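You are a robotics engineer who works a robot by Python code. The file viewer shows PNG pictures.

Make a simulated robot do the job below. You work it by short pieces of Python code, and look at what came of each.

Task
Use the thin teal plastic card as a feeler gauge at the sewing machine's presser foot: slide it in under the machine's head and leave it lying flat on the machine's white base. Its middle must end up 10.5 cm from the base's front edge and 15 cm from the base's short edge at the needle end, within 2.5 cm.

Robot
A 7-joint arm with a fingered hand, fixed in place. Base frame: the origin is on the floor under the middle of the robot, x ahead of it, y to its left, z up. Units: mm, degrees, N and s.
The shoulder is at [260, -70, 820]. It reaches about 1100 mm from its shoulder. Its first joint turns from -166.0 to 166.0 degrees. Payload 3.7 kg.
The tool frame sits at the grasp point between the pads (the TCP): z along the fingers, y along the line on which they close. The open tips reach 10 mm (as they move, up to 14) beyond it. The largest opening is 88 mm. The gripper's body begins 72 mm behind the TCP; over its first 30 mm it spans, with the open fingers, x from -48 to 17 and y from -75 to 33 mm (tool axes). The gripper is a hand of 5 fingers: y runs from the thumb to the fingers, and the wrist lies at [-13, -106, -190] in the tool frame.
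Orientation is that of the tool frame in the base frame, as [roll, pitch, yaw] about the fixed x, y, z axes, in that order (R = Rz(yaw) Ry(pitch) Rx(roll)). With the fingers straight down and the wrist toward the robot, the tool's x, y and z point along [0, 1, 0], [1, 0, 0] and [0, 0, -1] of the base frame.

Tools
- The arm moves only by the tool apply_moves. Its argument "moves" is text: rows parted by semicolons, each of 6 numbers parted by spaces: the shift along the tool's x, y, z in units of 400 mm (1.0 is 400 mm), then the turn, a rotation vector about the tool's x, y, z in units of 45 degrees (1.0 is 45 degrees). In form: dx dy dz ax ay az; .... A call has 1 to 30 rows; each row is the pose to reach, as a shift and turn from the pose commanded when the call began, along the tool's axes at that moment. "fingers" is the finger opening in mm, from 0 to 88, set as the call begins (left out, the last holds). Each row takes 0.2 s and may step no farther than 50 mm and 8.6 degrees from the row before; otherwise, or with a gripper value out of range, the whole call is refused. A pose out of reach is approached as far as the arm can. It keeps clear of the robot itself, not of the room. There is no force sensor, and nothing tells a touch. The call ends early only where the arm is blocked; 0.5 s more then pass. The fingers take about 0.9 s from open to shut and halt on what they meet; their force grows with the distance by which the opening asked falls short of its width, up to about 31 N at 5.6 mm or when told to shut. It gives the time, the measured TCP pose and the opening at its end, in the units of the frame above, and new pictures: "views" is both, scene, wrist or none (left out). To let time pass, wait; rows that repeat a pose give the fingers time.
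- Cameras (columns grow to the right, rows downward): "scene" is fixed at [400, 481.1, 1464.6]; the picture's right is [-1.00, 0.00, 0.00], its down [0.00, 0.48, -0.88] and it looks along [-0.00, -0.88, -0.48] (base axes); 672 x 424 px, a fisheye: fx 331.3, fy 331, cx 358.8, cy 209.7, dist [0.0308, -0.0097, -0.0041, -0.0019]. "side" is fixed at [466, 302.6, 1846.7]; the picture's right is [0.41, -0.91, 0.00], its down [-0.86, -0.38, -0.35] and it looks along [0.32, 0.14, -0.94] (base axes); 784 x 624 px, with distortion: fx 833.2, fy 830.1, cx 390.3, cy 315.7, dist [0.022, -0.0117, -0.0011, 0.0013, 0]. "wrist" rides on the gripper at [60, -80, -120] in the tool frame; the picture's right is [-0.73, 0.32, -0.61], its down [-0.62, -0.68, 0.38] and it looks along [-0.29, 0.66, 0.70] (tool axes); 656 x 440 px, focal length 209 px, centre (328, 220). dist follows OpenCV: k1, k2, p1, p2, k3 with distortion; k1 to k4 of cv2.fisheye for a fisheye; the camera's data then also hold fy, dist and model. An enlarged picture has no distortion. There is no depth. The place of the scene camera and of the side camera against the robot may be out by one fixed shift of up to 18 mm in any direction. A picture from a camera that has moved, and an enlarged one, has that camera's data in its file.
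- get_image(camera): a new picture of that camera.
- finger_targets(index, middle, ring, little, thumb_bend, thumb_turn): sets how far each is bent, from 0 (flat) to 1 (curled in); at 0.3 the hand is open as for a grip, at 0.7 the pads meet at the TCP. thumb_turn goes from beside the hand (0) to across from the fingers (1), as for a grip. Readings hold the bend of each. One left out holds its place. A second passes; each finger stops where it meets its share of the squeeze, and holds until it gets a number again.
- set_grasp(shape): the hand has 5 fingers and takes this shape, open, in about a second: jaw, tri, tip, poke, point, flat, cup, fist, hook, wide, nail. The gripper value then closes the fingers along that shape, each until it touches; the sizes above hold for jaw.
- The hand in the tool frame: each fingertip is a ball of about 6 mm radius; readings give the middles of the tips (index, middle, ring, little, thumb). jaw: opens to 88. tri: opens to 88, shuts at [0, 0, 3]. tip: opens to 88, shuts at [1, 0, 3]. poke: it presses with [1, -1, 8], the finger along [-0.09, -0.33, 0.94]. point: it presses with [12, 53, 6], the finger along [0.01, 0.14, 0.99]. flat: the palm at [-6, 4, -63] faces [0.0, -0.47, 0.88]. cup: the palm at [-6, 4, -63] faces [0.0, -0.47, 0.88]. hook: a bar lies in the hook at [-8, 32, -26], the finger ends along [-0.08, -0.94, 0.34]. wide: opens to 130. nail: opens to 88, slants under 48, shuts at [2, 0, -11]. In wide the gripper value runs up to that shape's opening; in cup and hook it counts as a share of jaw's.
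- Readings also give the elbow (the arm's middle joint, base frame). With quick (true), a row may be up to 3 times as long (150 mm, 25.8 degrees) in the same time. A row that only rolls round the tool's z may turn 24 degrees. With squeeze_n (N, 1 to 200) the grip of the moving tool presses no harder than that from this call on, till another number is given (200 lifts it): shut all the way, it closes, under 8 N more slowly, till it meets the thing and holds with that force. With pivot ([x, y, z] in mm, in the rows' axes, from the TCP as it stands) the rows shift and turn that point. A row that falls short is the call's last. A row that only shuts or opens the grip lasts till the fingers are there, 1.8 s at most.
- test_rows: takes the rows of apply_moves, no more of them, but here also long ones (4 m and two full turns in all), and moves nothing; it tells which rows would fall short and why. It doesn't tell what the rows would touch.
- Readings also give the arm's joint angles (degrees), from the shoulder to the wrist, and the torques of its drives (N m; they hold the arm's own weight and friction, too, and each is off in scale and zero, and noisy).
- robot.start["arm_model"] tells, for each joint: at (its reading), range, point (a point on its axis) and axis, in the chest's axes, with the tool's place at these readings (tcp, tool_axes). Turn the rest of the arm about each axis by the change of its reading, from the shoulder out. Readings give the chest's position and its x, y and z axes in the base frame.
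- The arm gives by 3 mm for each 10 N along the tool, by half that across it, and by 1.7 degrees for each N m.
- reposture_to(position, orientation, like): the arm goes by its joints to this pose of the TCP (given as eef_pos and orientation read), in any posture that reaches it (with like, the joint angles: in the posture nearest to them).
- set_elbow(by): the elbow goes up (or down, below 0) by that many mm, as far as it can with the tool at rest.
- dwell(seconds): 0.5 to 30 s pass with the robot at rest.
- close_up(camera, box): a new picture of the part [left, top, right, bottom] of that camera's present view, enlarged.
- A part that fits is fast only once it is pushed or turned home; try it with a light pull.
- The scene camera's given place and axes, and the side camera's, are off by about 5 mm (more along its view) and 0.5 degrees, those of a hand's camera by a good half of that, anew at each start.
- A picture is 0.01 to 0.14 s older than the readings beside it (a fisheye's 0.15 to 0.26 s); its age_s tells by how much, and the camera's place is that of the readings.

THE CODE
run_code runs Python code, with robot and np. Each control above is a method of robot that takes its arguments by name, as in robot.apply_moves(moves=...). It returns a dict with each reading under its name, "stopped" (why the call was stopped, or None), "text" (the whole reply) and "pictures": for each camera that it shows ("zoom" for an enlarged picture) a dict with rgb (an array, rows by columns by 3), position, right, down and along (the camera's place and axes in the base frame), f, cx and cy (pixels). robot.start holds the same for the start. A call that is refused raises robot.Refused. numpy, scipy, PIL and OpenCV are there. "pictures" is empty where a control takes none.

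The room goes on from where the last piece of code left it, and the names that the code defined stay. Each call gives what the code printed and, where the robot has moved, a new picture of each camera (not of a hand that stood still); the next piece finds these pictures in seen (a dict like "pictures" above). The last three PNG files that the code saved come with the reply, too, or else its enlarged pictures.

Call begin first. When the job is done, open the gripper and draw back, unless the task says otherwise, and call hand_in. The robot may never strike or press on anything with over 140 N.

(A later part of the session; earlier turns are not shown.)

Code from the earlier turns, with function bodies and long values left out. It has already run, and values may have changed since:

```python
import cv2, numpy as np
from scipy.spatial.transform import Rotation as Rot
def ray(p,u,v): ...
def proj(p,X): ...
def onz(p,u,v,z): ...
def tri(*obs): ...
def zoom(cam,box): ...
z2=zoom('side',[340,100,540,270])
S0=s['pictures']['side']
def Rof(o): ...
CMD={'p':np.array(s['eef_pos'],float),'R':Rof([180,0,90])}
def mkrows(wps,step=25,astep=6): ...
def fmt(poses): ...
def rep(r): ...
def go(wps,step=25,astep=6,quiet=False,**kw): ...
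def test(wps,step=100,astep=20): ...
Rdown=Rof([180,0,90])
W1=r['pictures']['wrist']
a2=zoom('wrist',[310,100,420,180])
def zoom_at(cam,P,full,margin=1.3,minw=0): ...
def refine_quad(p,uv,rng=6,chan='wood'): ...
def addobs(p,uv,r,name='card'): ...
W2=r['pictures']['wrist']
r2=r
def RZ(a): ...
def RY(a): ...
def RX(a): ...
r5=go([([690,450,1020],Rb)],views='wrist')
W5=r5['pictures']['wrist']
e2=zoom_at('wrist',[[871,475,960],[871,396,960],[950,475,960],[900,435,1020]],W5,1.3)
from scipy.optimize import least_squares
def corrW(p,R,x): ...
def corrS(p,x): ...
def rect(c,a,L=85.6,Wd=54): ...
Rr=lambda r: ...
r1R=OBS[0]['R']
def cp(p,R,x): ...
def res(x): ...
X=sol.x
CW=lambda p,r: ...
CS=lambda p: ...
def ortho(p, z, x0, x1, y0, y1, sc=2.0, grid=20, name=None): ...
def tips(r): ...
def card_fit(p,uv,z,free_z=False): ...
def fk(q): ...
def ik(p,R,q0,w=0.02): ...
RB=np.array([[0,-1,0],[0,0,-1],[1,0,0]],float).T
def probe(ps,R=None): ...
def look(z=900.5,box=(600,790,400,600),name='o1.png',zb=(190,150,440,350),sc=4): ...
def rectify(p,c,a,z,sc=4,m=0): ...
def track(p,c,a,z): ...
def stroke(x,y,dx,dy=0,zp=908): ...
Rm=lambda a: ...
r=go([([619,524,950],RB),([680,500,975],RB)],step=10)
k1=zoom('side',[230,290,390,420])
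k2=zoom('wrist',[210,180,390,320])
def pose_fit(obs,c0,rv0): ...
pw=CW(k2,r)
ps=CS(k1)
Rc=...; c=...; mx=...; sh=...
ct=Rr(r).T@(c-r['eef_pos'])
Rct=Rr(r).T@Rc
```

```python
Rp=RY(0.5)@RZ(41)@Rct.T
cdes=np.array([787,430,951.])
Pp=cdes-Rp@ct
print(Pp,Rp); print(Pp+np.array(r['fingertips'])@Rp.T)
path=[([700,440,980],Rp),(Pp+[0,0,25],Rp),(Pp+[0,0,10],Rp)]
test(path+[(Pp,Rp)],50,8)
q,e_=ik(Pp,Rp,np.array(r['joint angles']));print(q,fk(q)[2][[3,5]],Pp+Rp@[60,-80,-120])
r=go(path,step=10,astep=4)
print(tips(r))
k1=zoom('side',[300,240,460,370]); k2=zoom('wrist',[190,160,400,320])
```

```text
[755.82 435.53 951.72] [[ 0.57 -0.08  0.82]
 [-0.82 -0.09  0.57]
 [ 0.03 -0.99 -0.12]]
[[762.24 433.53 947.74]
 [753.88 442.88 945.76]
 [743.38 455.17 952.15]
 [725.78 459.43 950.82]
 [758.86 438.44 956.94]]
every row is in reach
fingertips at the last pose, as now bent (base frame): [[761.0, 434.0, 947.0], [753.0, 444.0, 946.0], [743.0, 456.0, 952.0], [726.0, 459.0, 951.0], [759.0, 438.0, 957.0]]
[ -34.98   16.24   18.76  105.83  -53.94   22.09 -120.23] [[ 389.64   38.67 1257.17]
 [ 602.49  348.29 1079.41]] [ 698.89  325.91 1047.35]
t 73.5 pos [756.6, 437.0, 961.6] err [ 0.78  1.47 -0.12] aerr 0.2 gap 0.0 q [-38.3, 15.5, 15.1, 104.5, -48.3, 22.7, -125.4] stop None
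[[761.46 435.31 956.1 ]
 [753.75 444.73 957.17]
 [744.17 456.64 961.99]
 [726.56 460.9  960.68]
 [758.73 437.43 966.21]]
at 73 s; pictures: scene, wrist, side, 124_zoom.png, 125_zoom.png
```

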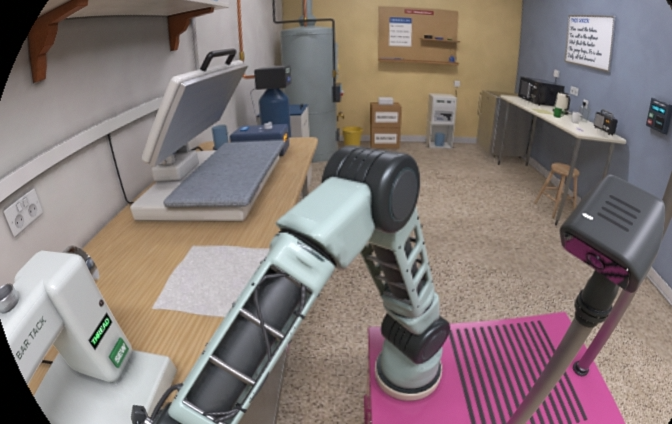

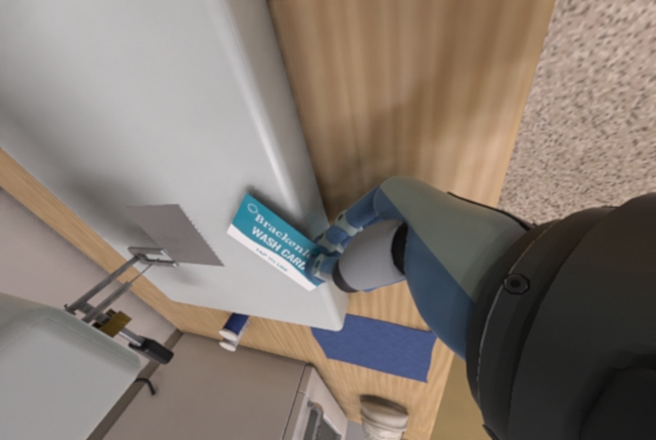

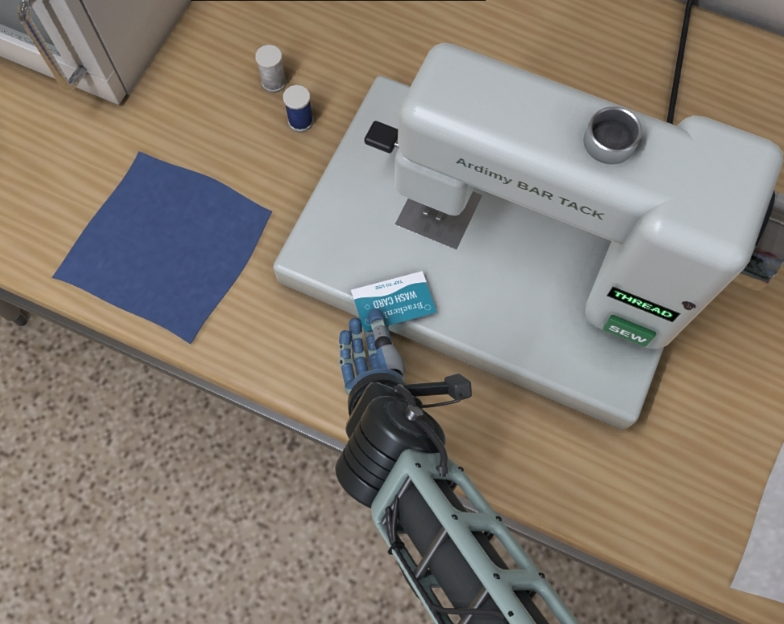

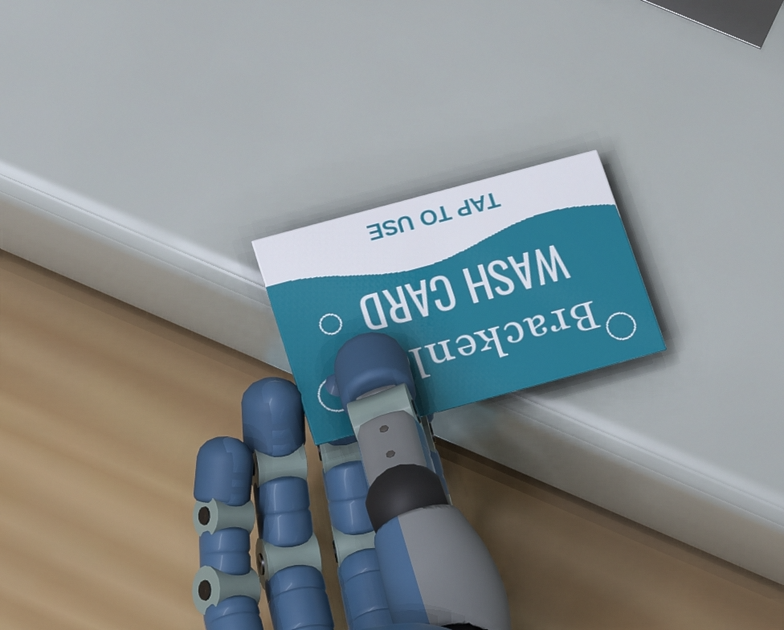

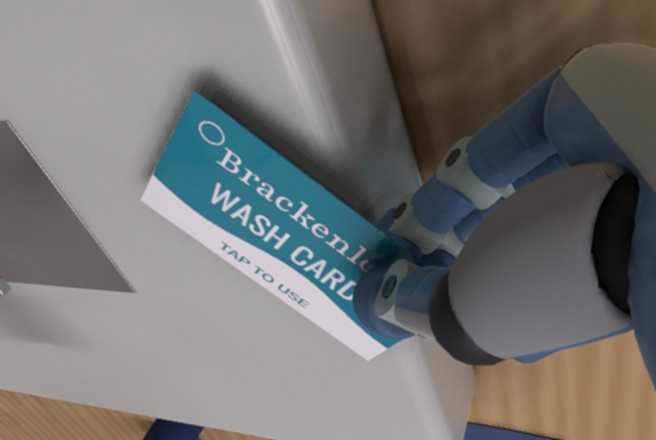

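```python
pw=CW(k2,r);ps=CS(k1)
c,Rc,sh,mx=pose_fit([(pw,[0,1,2],[(368,361),(141,200),(194,90)]),(ps,[0,1,2,3],[(251,241),(597,150),(666,349),(315,446)])],[787,430,961],[0,0,.7])
print(c,Rot.from_matrix(Rc).as_euler('xyz',degrees=True),sh,mx)
print(rect([0,0,0],0)@Rc.T+c)
print('plate',onz(pw,135,292,950.5),onz(pw,7,120,950.5),onz(ps,762,48,950.5), tri((pw,7,120),(ps,762,48)))
ortho(ps,950,740,850,360,500,6,grid=10,name='o1.png')
ortho(pw,950,740,850,360,500,6,grid=10,name='o2.png')
ortho(pw,900,740,850,360,500,6,grid=10,name='o3.png')
```

```text
[787.87 429.35 960.08] [ 2.19  1.36 41.15] [-0.16 -0.01  1.24] 1.4014089604758866
[[780.08 479.35 961.07]
 [836.31 414.89 957.8 ]
 [795.66 379.36 959.08]
 [739.43 443.82 962.36]]
plate [880.2  468.85 950.5 ] [879.14 389.65 950.5 ] [881.28 389.71 950.5 ] (array([881.82, 390.19, 949.04]), array([0.35, 0.35]))
at 73 s; pictures: o1.png, o2.png, o3.png
```

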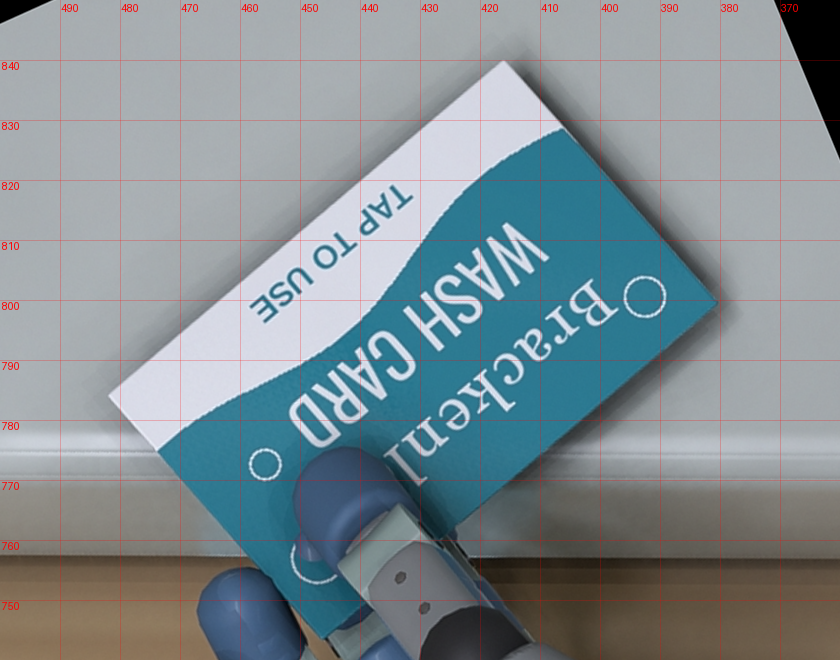

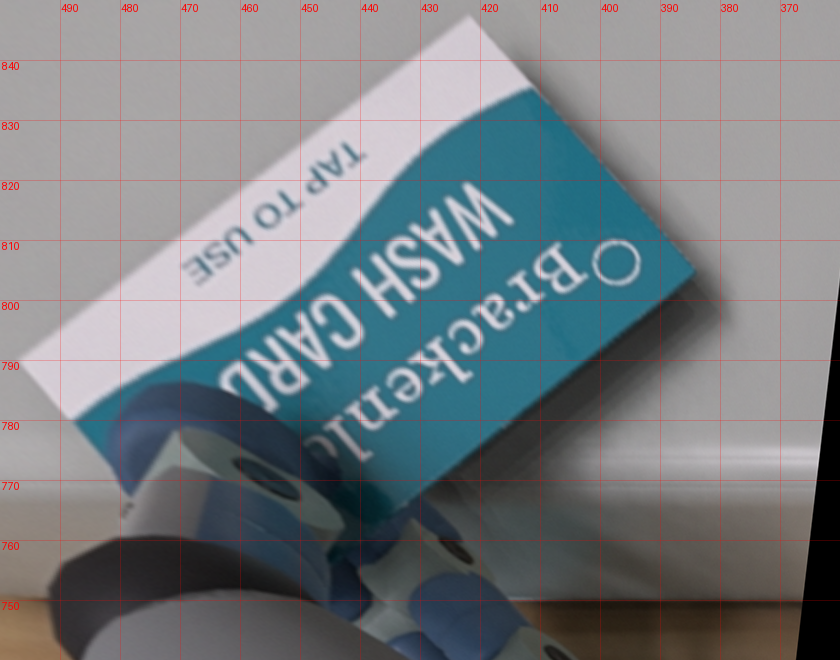

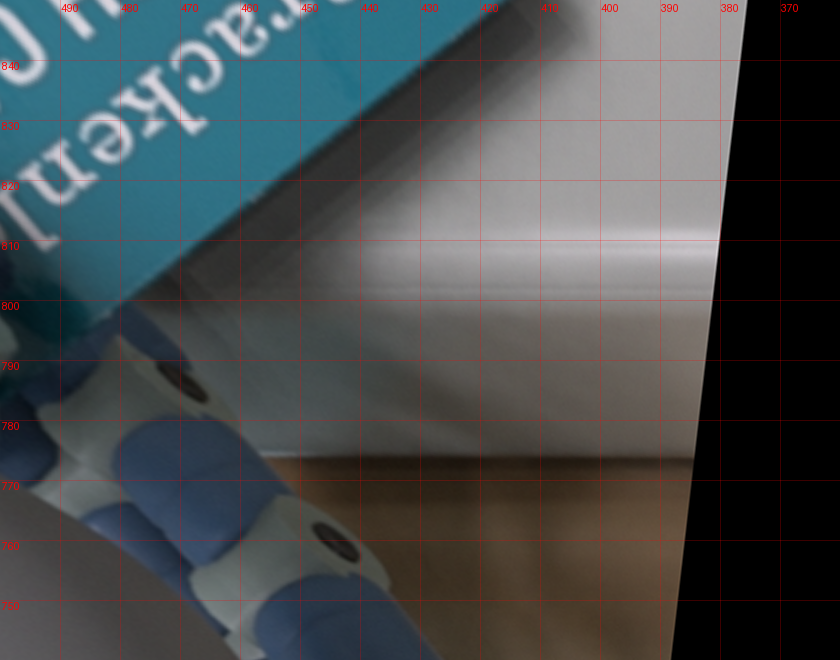

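```python
nz=Rc[:,2]; fix=Rot.from_rotvec(np.cross(nz,[0,0,1])*0.8).as_matrix()
Rp2=fix@Rp
ct=Rr(r).T@(c-r['eef_pos'])
Pp2=np.array([787.5,430,950.6])-Rp2@ct
print(Pp2,Pp)
r=go([(Pp2+[0,0,4],Rp2)],step=2,astep=1)
r=probe([Pp2+[0,0,d] for d in (2,1,0)])
k1=zoom('side',[300,240,460,370]); k2=zoom('wrist',[190,160,400,320])
```

```text
[756.19 437.65 950.92] [755.82 435.53 951.72]
t 74.9 pos [756.7, 437.6, 954.1] err [ 0.51 -0.05 -0.82] aerr 0.3 gap 0.0 q [-41.2, 15.8, 12.0, 105.6, -54.5, 21.7, -119.9] stop None
[756.19 437.65 952.92] err [-1.09 -0.65 -0.32] tq [-30.98, 0.74, -8.95, -0.34, -0.49] tips [[4.9, 4.5, 2.8], [-10.6, 3.7, 2.2], [-0.5, -4.4, 1.7]]
[756.19 437.65 951.92] err [ 0.21  1.05 -0.32] tq [-30.04, 1.75, -8.6, -0.18, -0.3] tips [[4.9, 4.5, 2.8], [-10.6, 3.7, 2.2], [-0.5, -4.4, 1.7]]
[756.19 437.65 950.92] err [ 0.71  0.55 -0.42] tq [-31.08, 0.83, -8.52, -0.27, -0.49] tips [[4.9, 4.5, 2.8], [-10.6, 3.7, 2.2], [-0.5, -4.4, 1.7]]
at 77 s; pictures: scene, wrist, side, 131_zoom.png, 132_zoom.png
```

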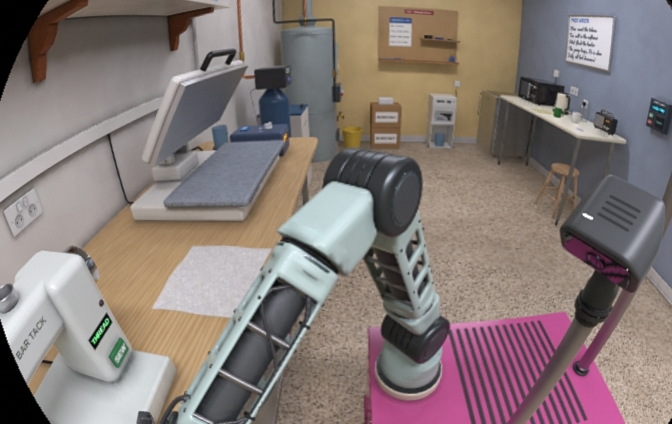

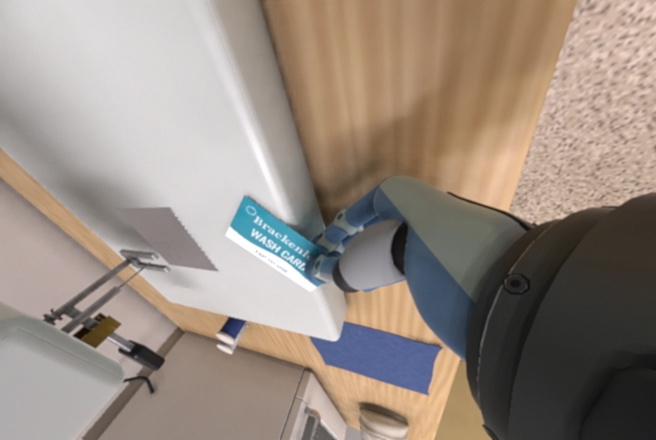

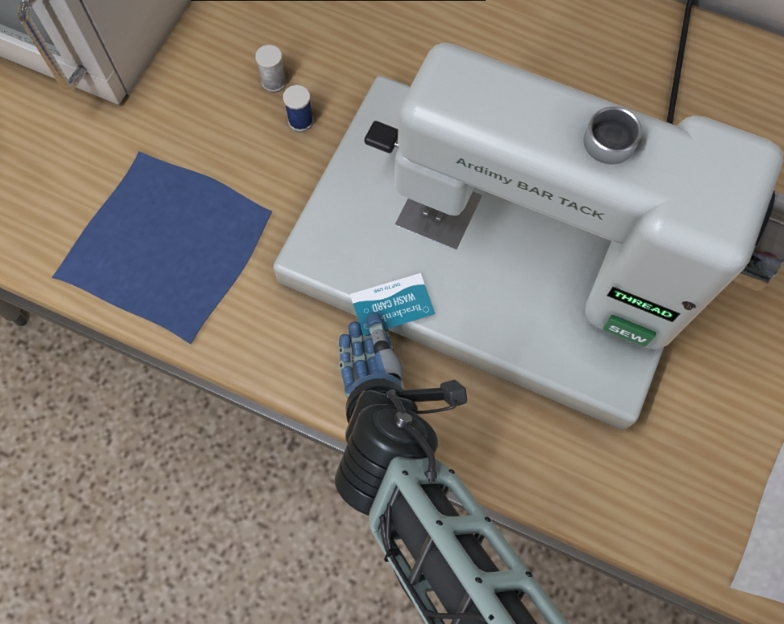

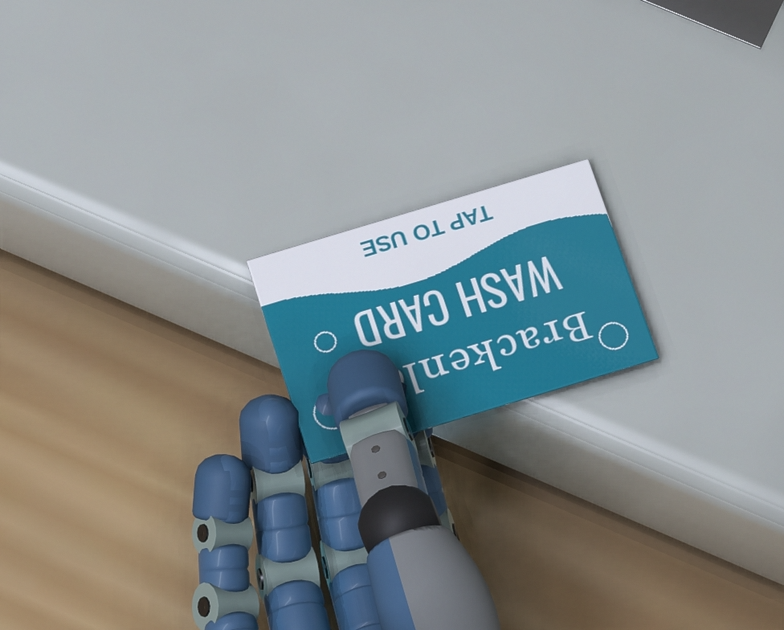

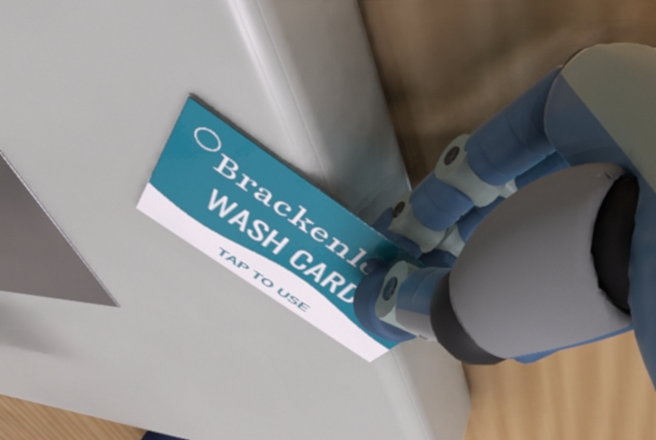

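```python
pw=CW(k2,r);ps=CS(k1)
c,Rc,sh,mx=pose_fit([(pw,[0,1,2],[(370,362),(136,207),(190,94)]),(ps,[0,1,2,3],[(247,261),(588,159),(658,358),(310,463)])],[787,430,951],[0,0,.7])
print(c,Rot.from_matrix(Rc).as_euler('xyz',degrees=True),sh,mx)
print(rect([0,0,0],0)@Rc.T+c); print(r['bend'])
if c[0]>785:
    r=robot.finger_targets(ring=0.62,little=0.62);rep(r);print(r['bend'],r['fingertips'])
k1=zoom('side',[300,240,460,370]); k2=zoom('wrist',[190,160,400,320])
```

```text
[786.65 430.59 950.4 ] [-1.14 -0.4  41.53] [0.8  0.35 0.71] 1.7147913517200226
[[778.49 480.53 949.74]
 [835.23 416.46 951.43]
 [794.81 380.65 951.06]
 [738.07 444.72 949.36]]
[0.7, 0.71, 0.72, 0.72, 0.7, 1.0]
t 77.4 pos [756.8, 438.1, 950.6] err [ 0.61  0.45 -0.32] aerr 0.3 gap 0.0 q [-41.7, 16.0, 11.5, 106.0, -55.5, 21.3, -118.7] stop None
[0.7, 0.7, 0.71, 0.71, 0.7, 1.0] [[5.1, 5.1, 4.4], [-8.6, 3.8, 3.4], [-24.0, 3.3, 1.0], [-35.4, 3.7, -10.9], [-0.5, -4.4, 1.7]]
at 77 s; pictures: scene, wrist, side, 135_zoom.png, 136_zoom.png
```

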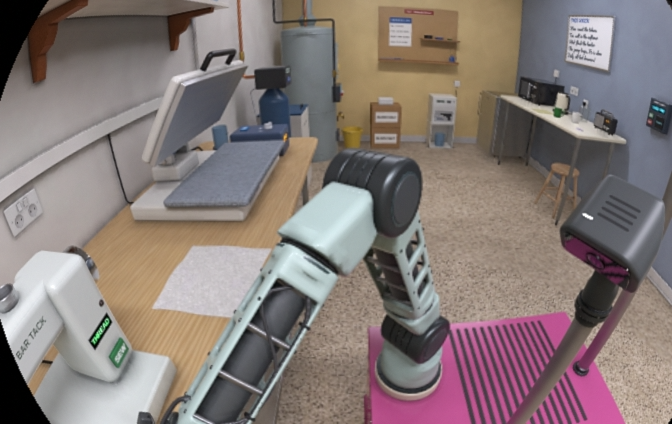

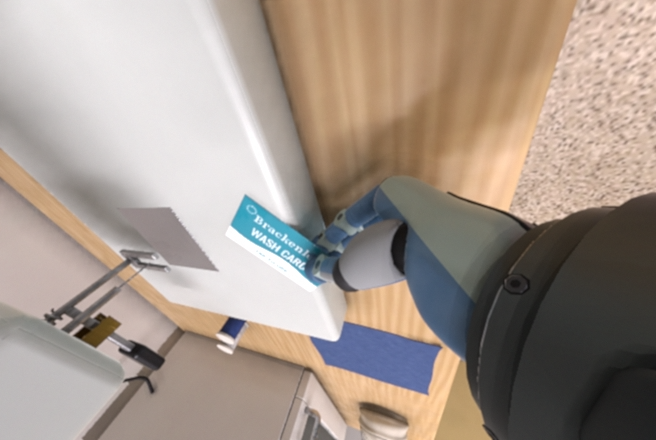

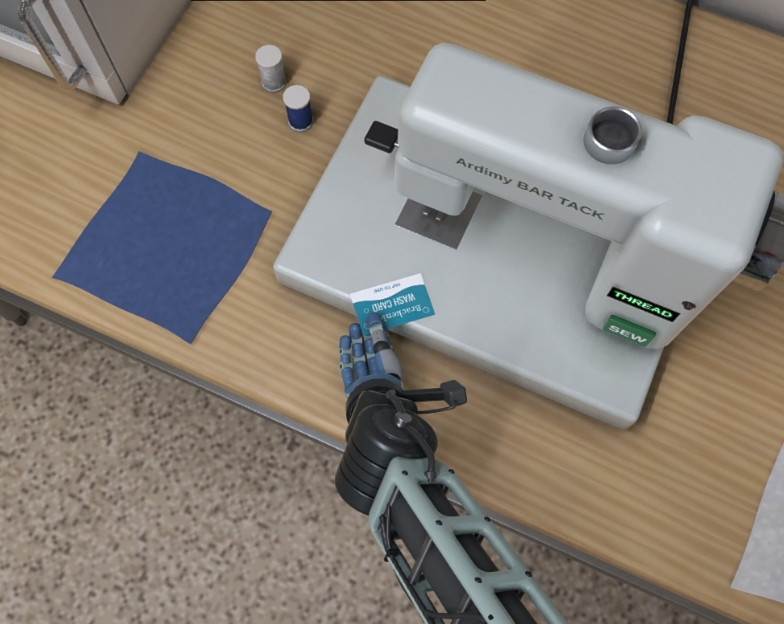

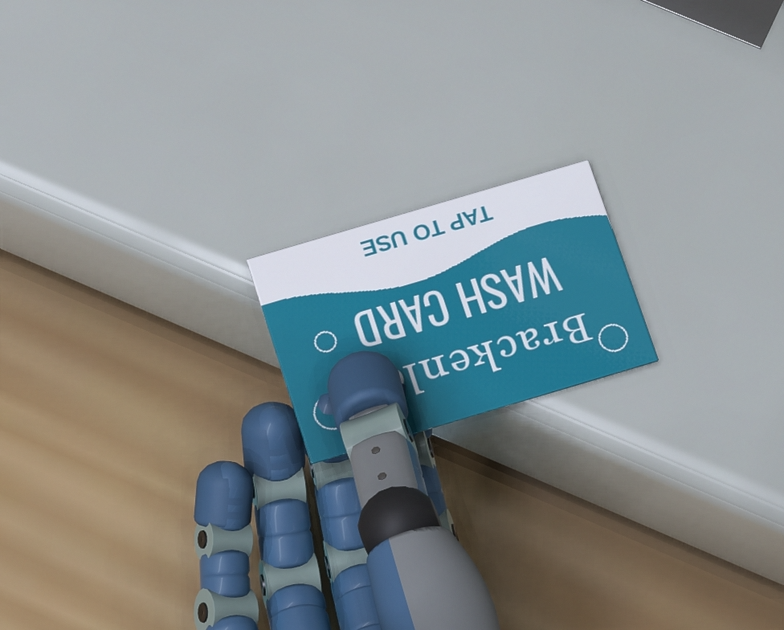

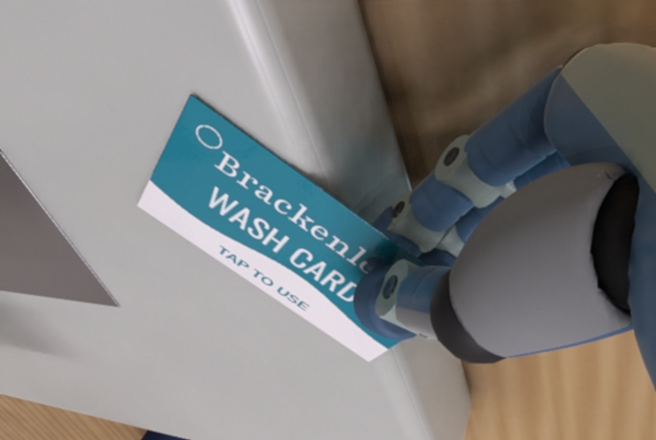

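```python
r=go([(CMD['p'],None)]*4,fingers=12)
print(r['fingertips'],tips(r))
k1=zoom('side',[300,240,460,370]); k2=zoom('wrist',[190,160,400,320])
print(track(CS(k1),[787,430],41,950.5))
```

```text
t 79.2 pos [756.8, 438.1, 950.5] err [ 0.61  0.45 -0.42] aerr 0.3 gap 9.8 q [-41.7, 16.0, 11.5, 105.9, -55.5, 21.3, -118.7] stop None
[[4.8, 12.3, 3.8], [-10.7, 11.9, 4.0], [-22.9, 12.5, -0.2], [-35.9, 13.8, -11.1], [0.1, -11.5, 2.6]] [[762.01 435.01 938.17]
 [753.32 447.84 937.65]
 [742.86 455.38 936.79]
 [726.43 459.71 935.89]
 [759.59 440.72 961.65]]
card [787.82 430.98 950.5 ] ang 40.4 scale 1.002 inl 149
(array([787.82, 430.98, 950.5 ]), np.float64(40.36103283241411))
at 79 s; pictures: scene, wrist, side, 139_zoom.png, 140_zoom.png
```

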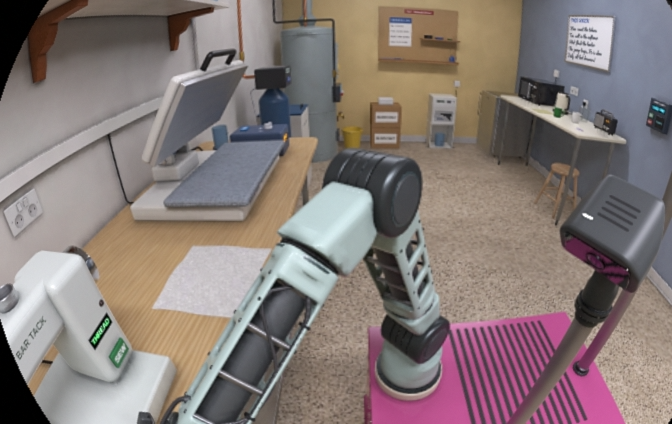

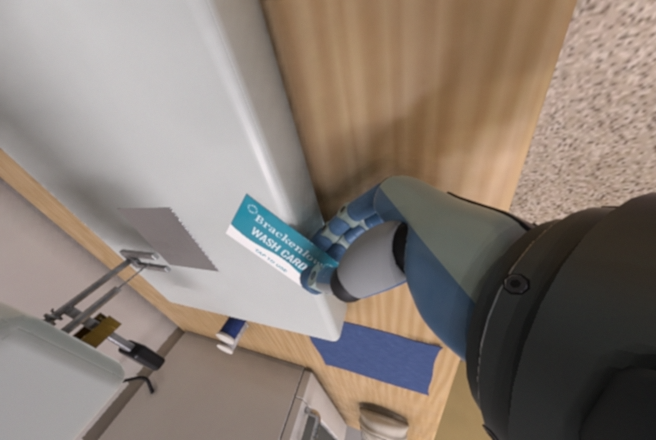

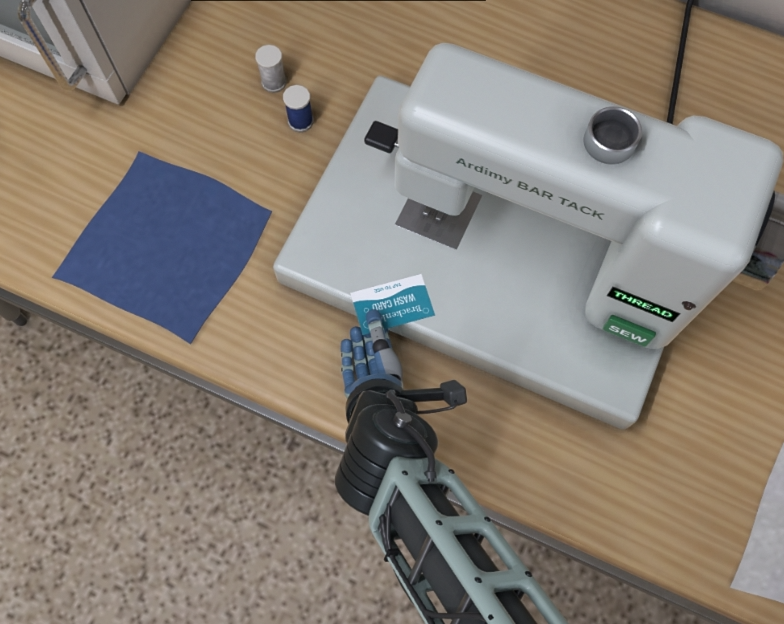

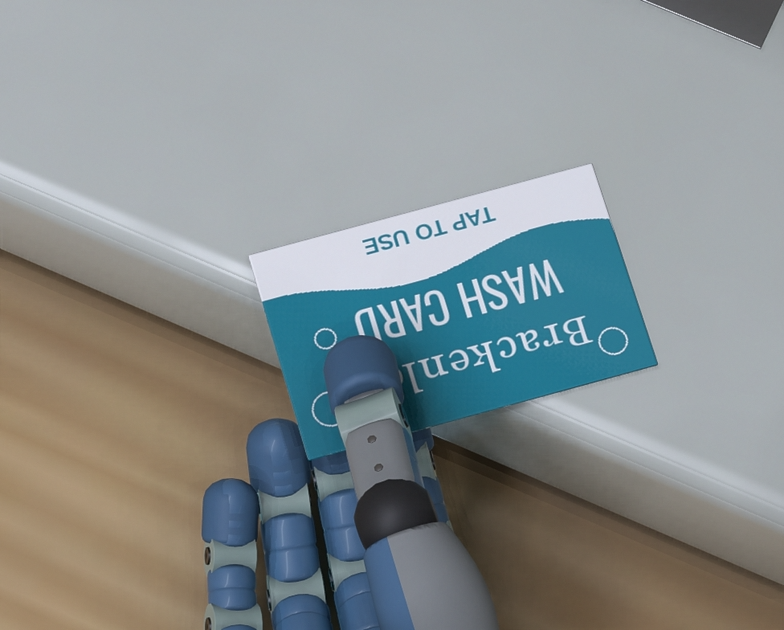

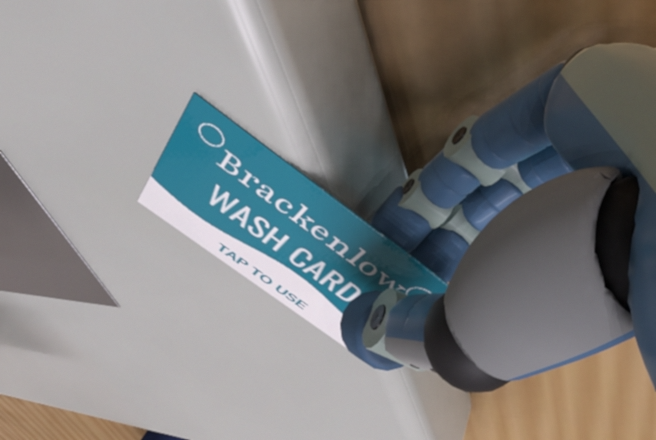

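```python
r=go([(CMD['p']+45*np.array([-np.cos(np.radians(35)),-np.sin(np.radians(35)),0]),None)],step=4)
k1=zoom('side',[300,240,460,370]); C,A=track(CS(k1),[787,430],41,950.5)
it=np.array([5.0,11.8,3.8])
def edgept(C,A,sl,off): return C+RZ(A)@np.array([-27-off,sl,0])
b0=edgept(C,A,34,7+8); b0[2]=950.3
print(b0)
r=go([(np.r_[CMD['p'][:2],(b0-Rp2@it)[2]],None),(b0-Rp2@it,None)],step=4)
print(tips(r))
k1=zoom('side',[300,240,460,370]); k2=zoom('wrist',[190,160,400,320])
```

```text
t 81.9 pos [719.5, 414.1, 951.6] err [0.17 2.26 0.68] aerr 0.3 gap 9.8 q [-43.4, 11.2, 10.7, 112.4, -58.5, 20.5, -114.0] stop None
card [787.8  430.98 950.5 ] ang 40.4 scale 1.002 inl 182
[733.78 429.65 950.3 ]
t 84.1 pos [726.4, 433.4, 961.5] err [-2.    0.59 -0.62] aerr 0.3 gap 9.8 q [-42.9, 13.1, 12.2, 108.4, -55.6, 22.7, -117.1] stop None
[[731.61 430.31 949.17]
 [722.92 443.14 948.65]
 [712.46 450.68 947.79]
 [696.03 455.01 946.89]
 [729.19 436.02 972.65]]
at 84 s; pictures: scene, wrist, side, 143_zoom.png, 145_zoom.png, 146_zoom.png
```

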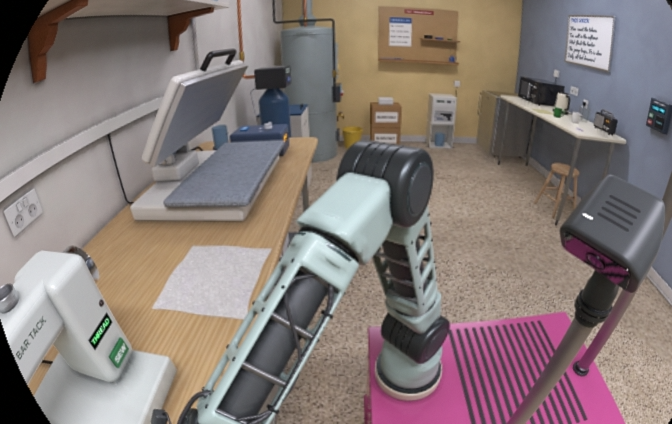

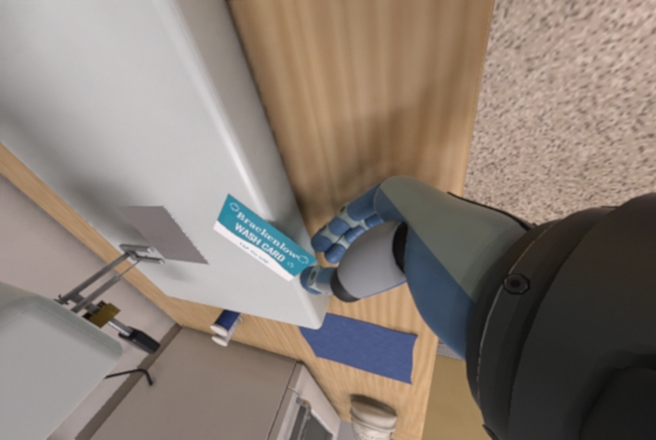

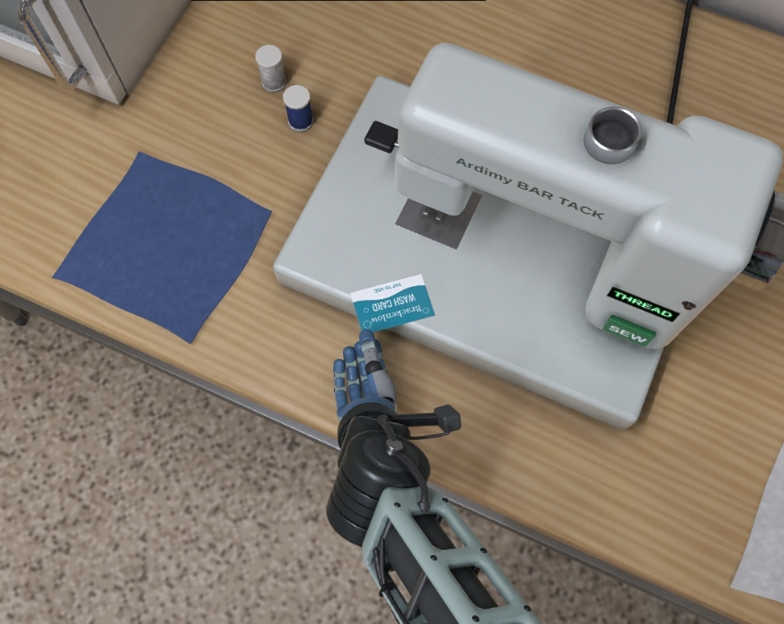

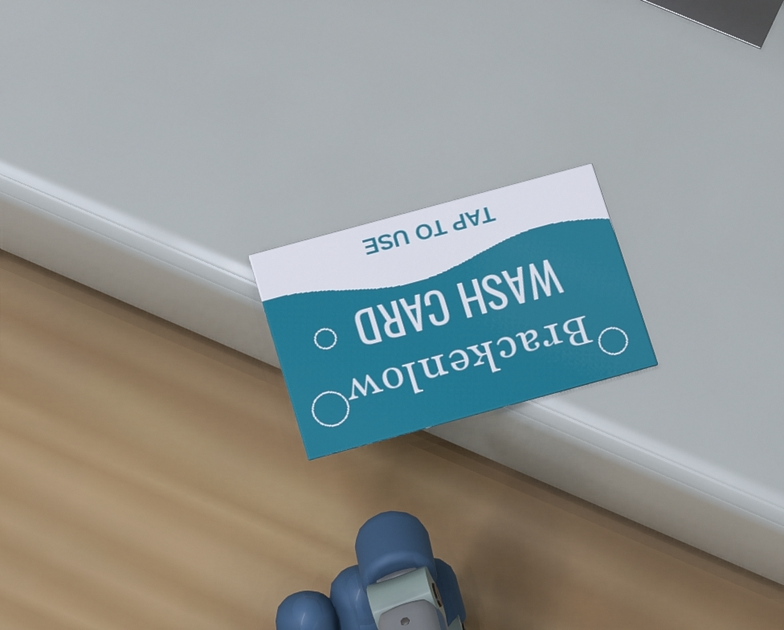

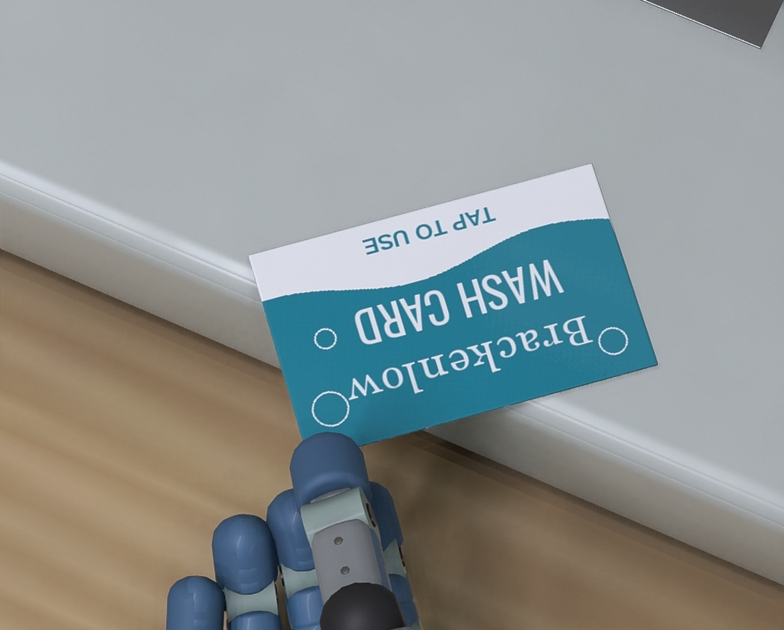

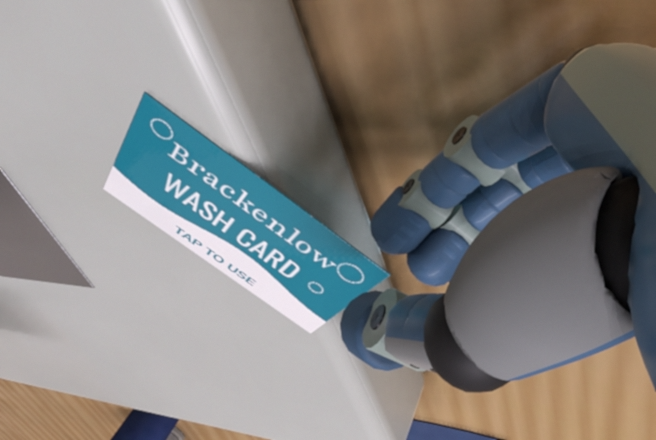

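```python
dv=lambda a:np.array([np.cos(np.radians(a)),np.sin(np.radians(a)),0])
p1=CMD['p']+8*dv(40)+[0,0,.3]; p2=p1+18*dv(58)
r=go([(p1,None),(p2,None)],step=2)
print(tips(r))
k1=zoom('side',[300,230,460,360]); k2=zoom('wrist',[190,160,400,320]); C,A=track(CS(k1),C+[5,5,0],33,950.5)
```

```text
t 87.1 pos [742.8, 452.7, 962.3] err [-1.27 -0.52 -0.12] aerr 0.3 gap 9.8 q [-44.7, 15.9, 10.4, 104.4, -53.3, 23.4, -119.7] stop None
[[748.03 449.62 949.97]
 [739.33 462.45 949.46]
 [728.88 469.99 948.59]
 [712.45 474.32 947.67]
 [745.58 455.31 973.46]]
card [796.14 436.59 950.5 ] ang 31.0 scale 1.002 inl 192
at 87 s; pictures: scene, wrist, side, 149_zoom.png, 150_zoom.png
```

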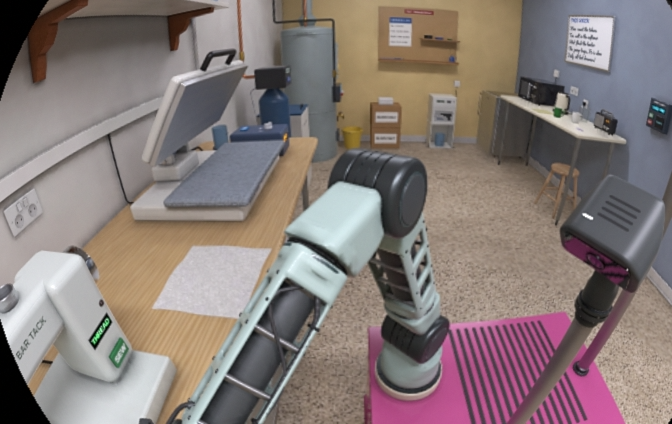

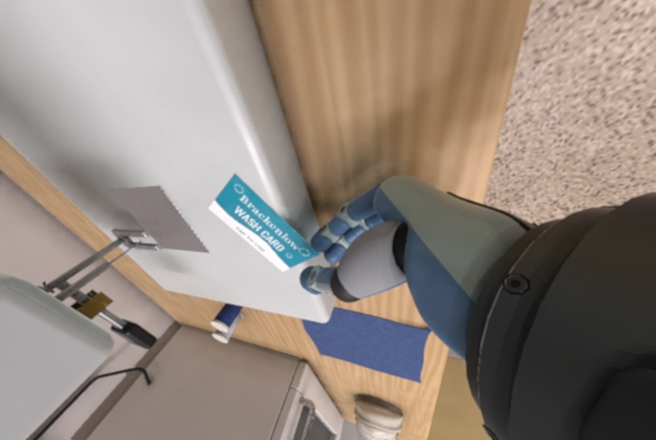

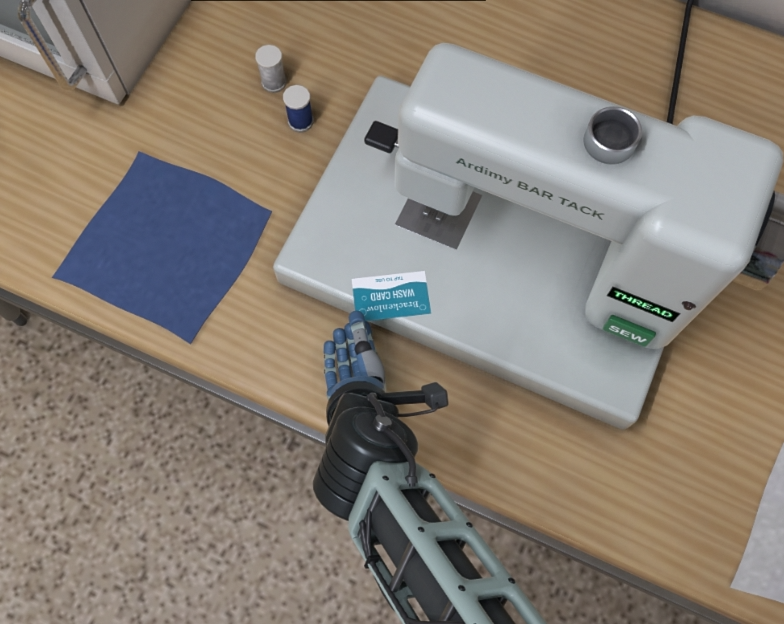

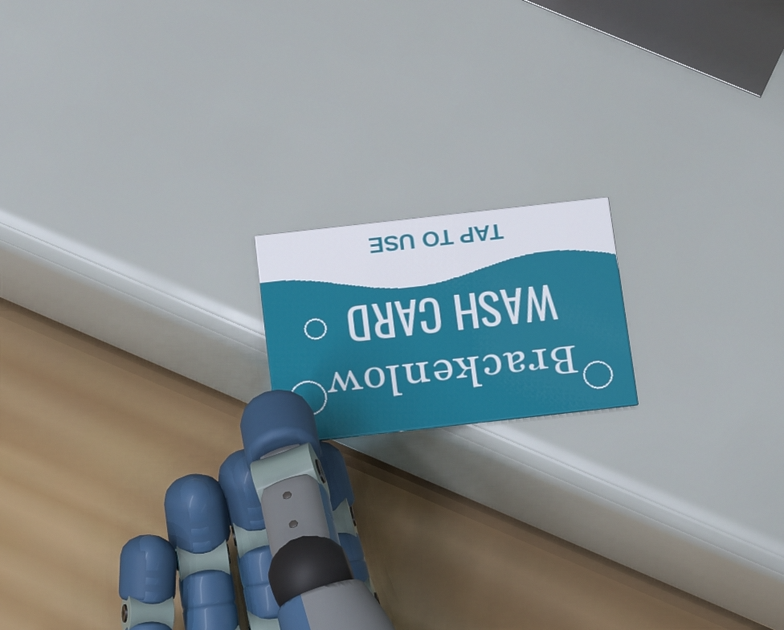

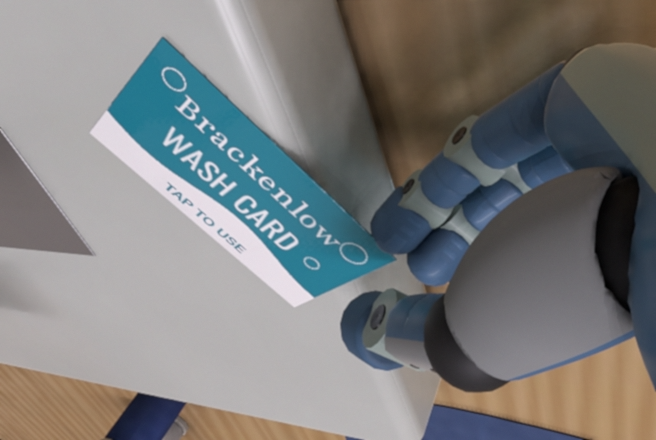

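```python
p2=CMD['p']+21*dv(54)
r=go([(p2,None)],step=2)
print(tips(r))
r=go([(CMD['p']-15*dv(30),None)],step=4,quiet=True)
r=go([([700,450,1010],None)],step=12)
k1=zoom('side',[300,200,480,350]); C,A=track(CS(k1),C+[7,5,0],21,950.5)
k2=zoom('wrist',[0,170,260,440]); rk2=r
```

```text
t 89.5 pos [755.8, 470.4, 962.8] err [-0.61  0.19  0.38] aerr 0.2 gap 9.8 q [-44.4, 18.3, 11.2, 100.8, -52.5, 24.5, -121.1] stop None
[[761.02 467.31 950.47]
 [752.35 480.16 949.96]
 [741.91 487.72 949.09]
 [725.49 492.07 948.17]
 [758.58 473.   973.96]]
t 92.3 pos [699.0, 450.6, 1010.9] err [-1.   0.6  0.9] aerr 0.2 gap 9.8 q [-44.6, 10.6, 14.3, 104.6, -47.8, 29.2, -123.5] stop None
card [807.36 441.99 950.5 ] ang 19.9 scale 1.002 inl 193
at 92 s; pictures: scene, wrist, side, 155_zoom.png, 156_zoom.png
```

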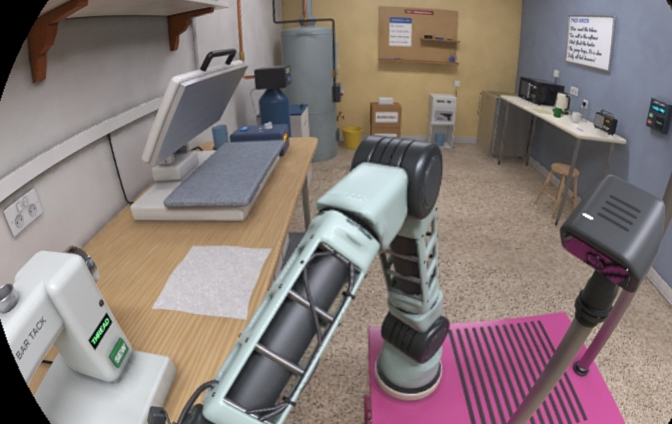

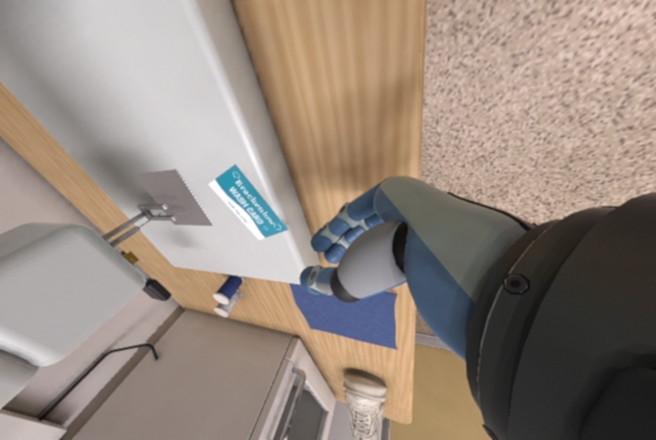

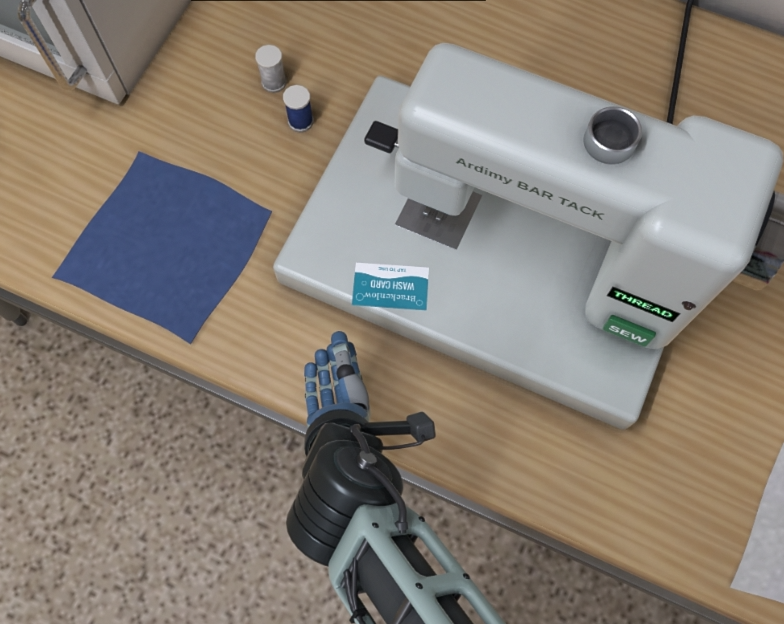

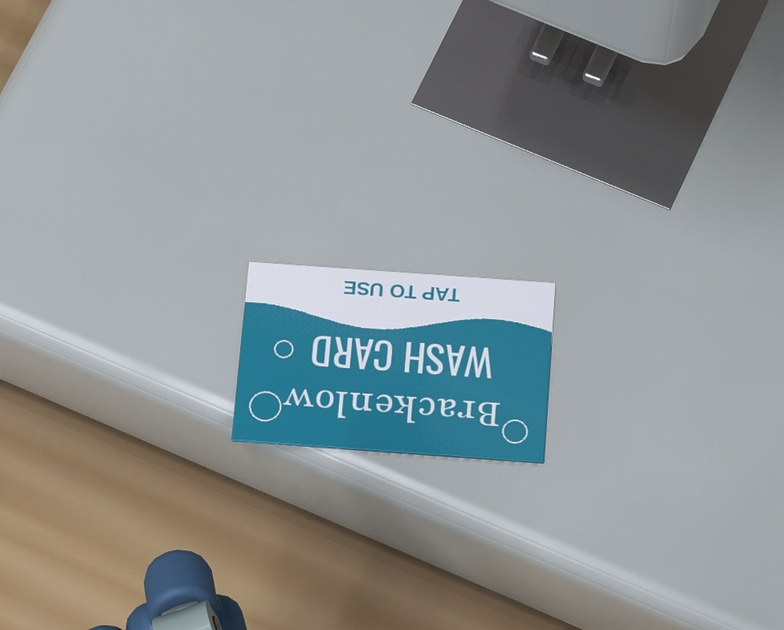

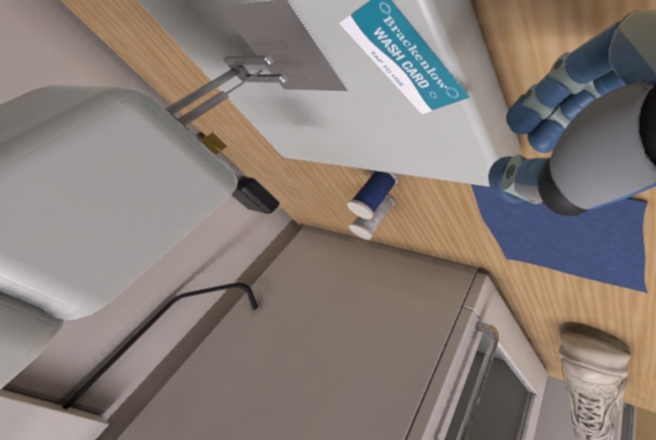

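```python
def xz(*obs):
    A_=[];b_=[]
    for p,u,v in obs:
        o,d=ray(p,u,v); n=np.array([-d[2],d[0]]);n/=np.linalg.norm(n);A_.append(n);b_.append(n@o[[0,2]])
    return np.linalg.lstsq(np.array(A_),np.array(b_),rcond=None)[0]
a2c=corrW(a2,r1R,X[:6]); W1c=corrW(W1,r1R,X[:6])
print('head bottom front',xz((CS(z2),340,392),(a2c,430,185),(CW(k2,rk2),205,140)))
print('arm bottom front',xz((CS(z2),600,357),(CW(W2,r2),490,140)),xz((CS(z2),600,357),(W1c,460,148)))
print('head y',tri((CS(z2),232,340),(a2c,360,90)),tri((CS(z2),455,427),(a2c,500,255)))
print('lever',tri((CS(z2),170,140),(CW(k2,rk2),255,195)))
print('pillar',tri((CS(S0),630,331),(CW(W5,r5),412,168)))
print('base left edge',[onz(CS(k1),*q,946) for q in[(55,0),(0,97)]], onz(CW(W5,r5),111,80,946))
```

```text
head bottom front [ 874.8  1040.34]
arm bottom front [ 880.33 1105.73] [ 873.95 1117.21]
head y (array([ 875.63,  466.02, 1043.9 ]), array([0.32, 0.32])) (array([ 877.36,  396.19, 1042.35]), array([0.91, 0.91]))
lever (array([ 940.2 ,  514.76, 1026.21]), array([0.36, 0.36]))
pillar (array([849.2 , 178.05, 995.74]), array([1.19, 1.19]))
base left edge [array([871.55, 578.41, 946.  ]), array([837.01, 579.03, 946.  ])] [877.48 580.4  946.  ]
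at 92 s; pictures: none, as the robot has not moved
```

```python
r=go([([600,480,1050],RB),([580,490,1050],Rm(-120))],step=20,astep=7)
Rk=RY(-30)@Rdown; print(Rk)
path=[([580,490,1050],Rm(-60)),([600,480,1050],Rdown),([700,445,1020],Rk)]
r=go(path[:1],step=20,astep=7)
test(path[1:]+[([795,440,960],Rk),([870,430,958],Rk)],50,10)
r=go(path[1:],step=20,astep=7)
r=robot.set_grasp(shape='poke');rep(r);print(r['fingertips'],r['bend']);print(tips(r))
```

```text
t 95.7 pos [580.3, 491.7, 1049.0] err [ 0.3  1.7 -1. ] aerr 0.1 gap 9.8 q [-69.7, 23.7, 8.6, 78.6, -53.9, 80.2, -28.5] stop None
[[ 0.    0.87  0.5 ]
 [ 1.   -0.   -0.  ]
 [ 0.    0.5  -0.87]]
t 97.9 pos [578.4, 491.7, 1049.5] err [-1.6  1.7 -0.5] aerr 0.1 gap 9.8 q [-69.7, 23.1, 3.0, 73.4, -43.0, 80.4, 21.6] stop None
every row is in reach
fingertips at the last pose, as now bent (base frame): [[882.0, 436.0, 961.0], [882.0, 421.0, 961.0], [880.0, 408.0, 964.0], [876.0, 395.0, 975.0], [861.0, 431.0, 950.0]]
t 101.4 pos [700.0, 444.7, 1019.3] err [ 0.  -0.3 -0.7] aerr 0.1 gap 9.8 q [-75.1, 15.9, -14.6, 97.9, -73.3, 54.0, 102.9] stop None
t 103.0 pos [699.8, 444.6, 1019.5] err [-0.2 -0.4 -0.5] aerr 0.1 gap 0.1 q [-75.1, 15.9, -14.6, 97.9, -73.3, 54.1, 102.9] stop None
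[[1.7, 5.8, 4.4], [-7.9, -2.9, -35.0], [-20.7, -5.7, -42.7], [-33.3, -7.0, -46.4], [9.4, 1.3, -33.1]] [0.67, 0.9, 0.93, 0.91, 1.0, 0.94]
[[ 707.02  446.29 1018.58]
 [ 679.83  436.73 1048.4 ]
 [ 673.54  423.95 1053.68]
 [ 670.54  411.35 1056.23]
 [ 684.44  454.03 1048.84]]
at 103 s; pictures: scene, wrist, side
```

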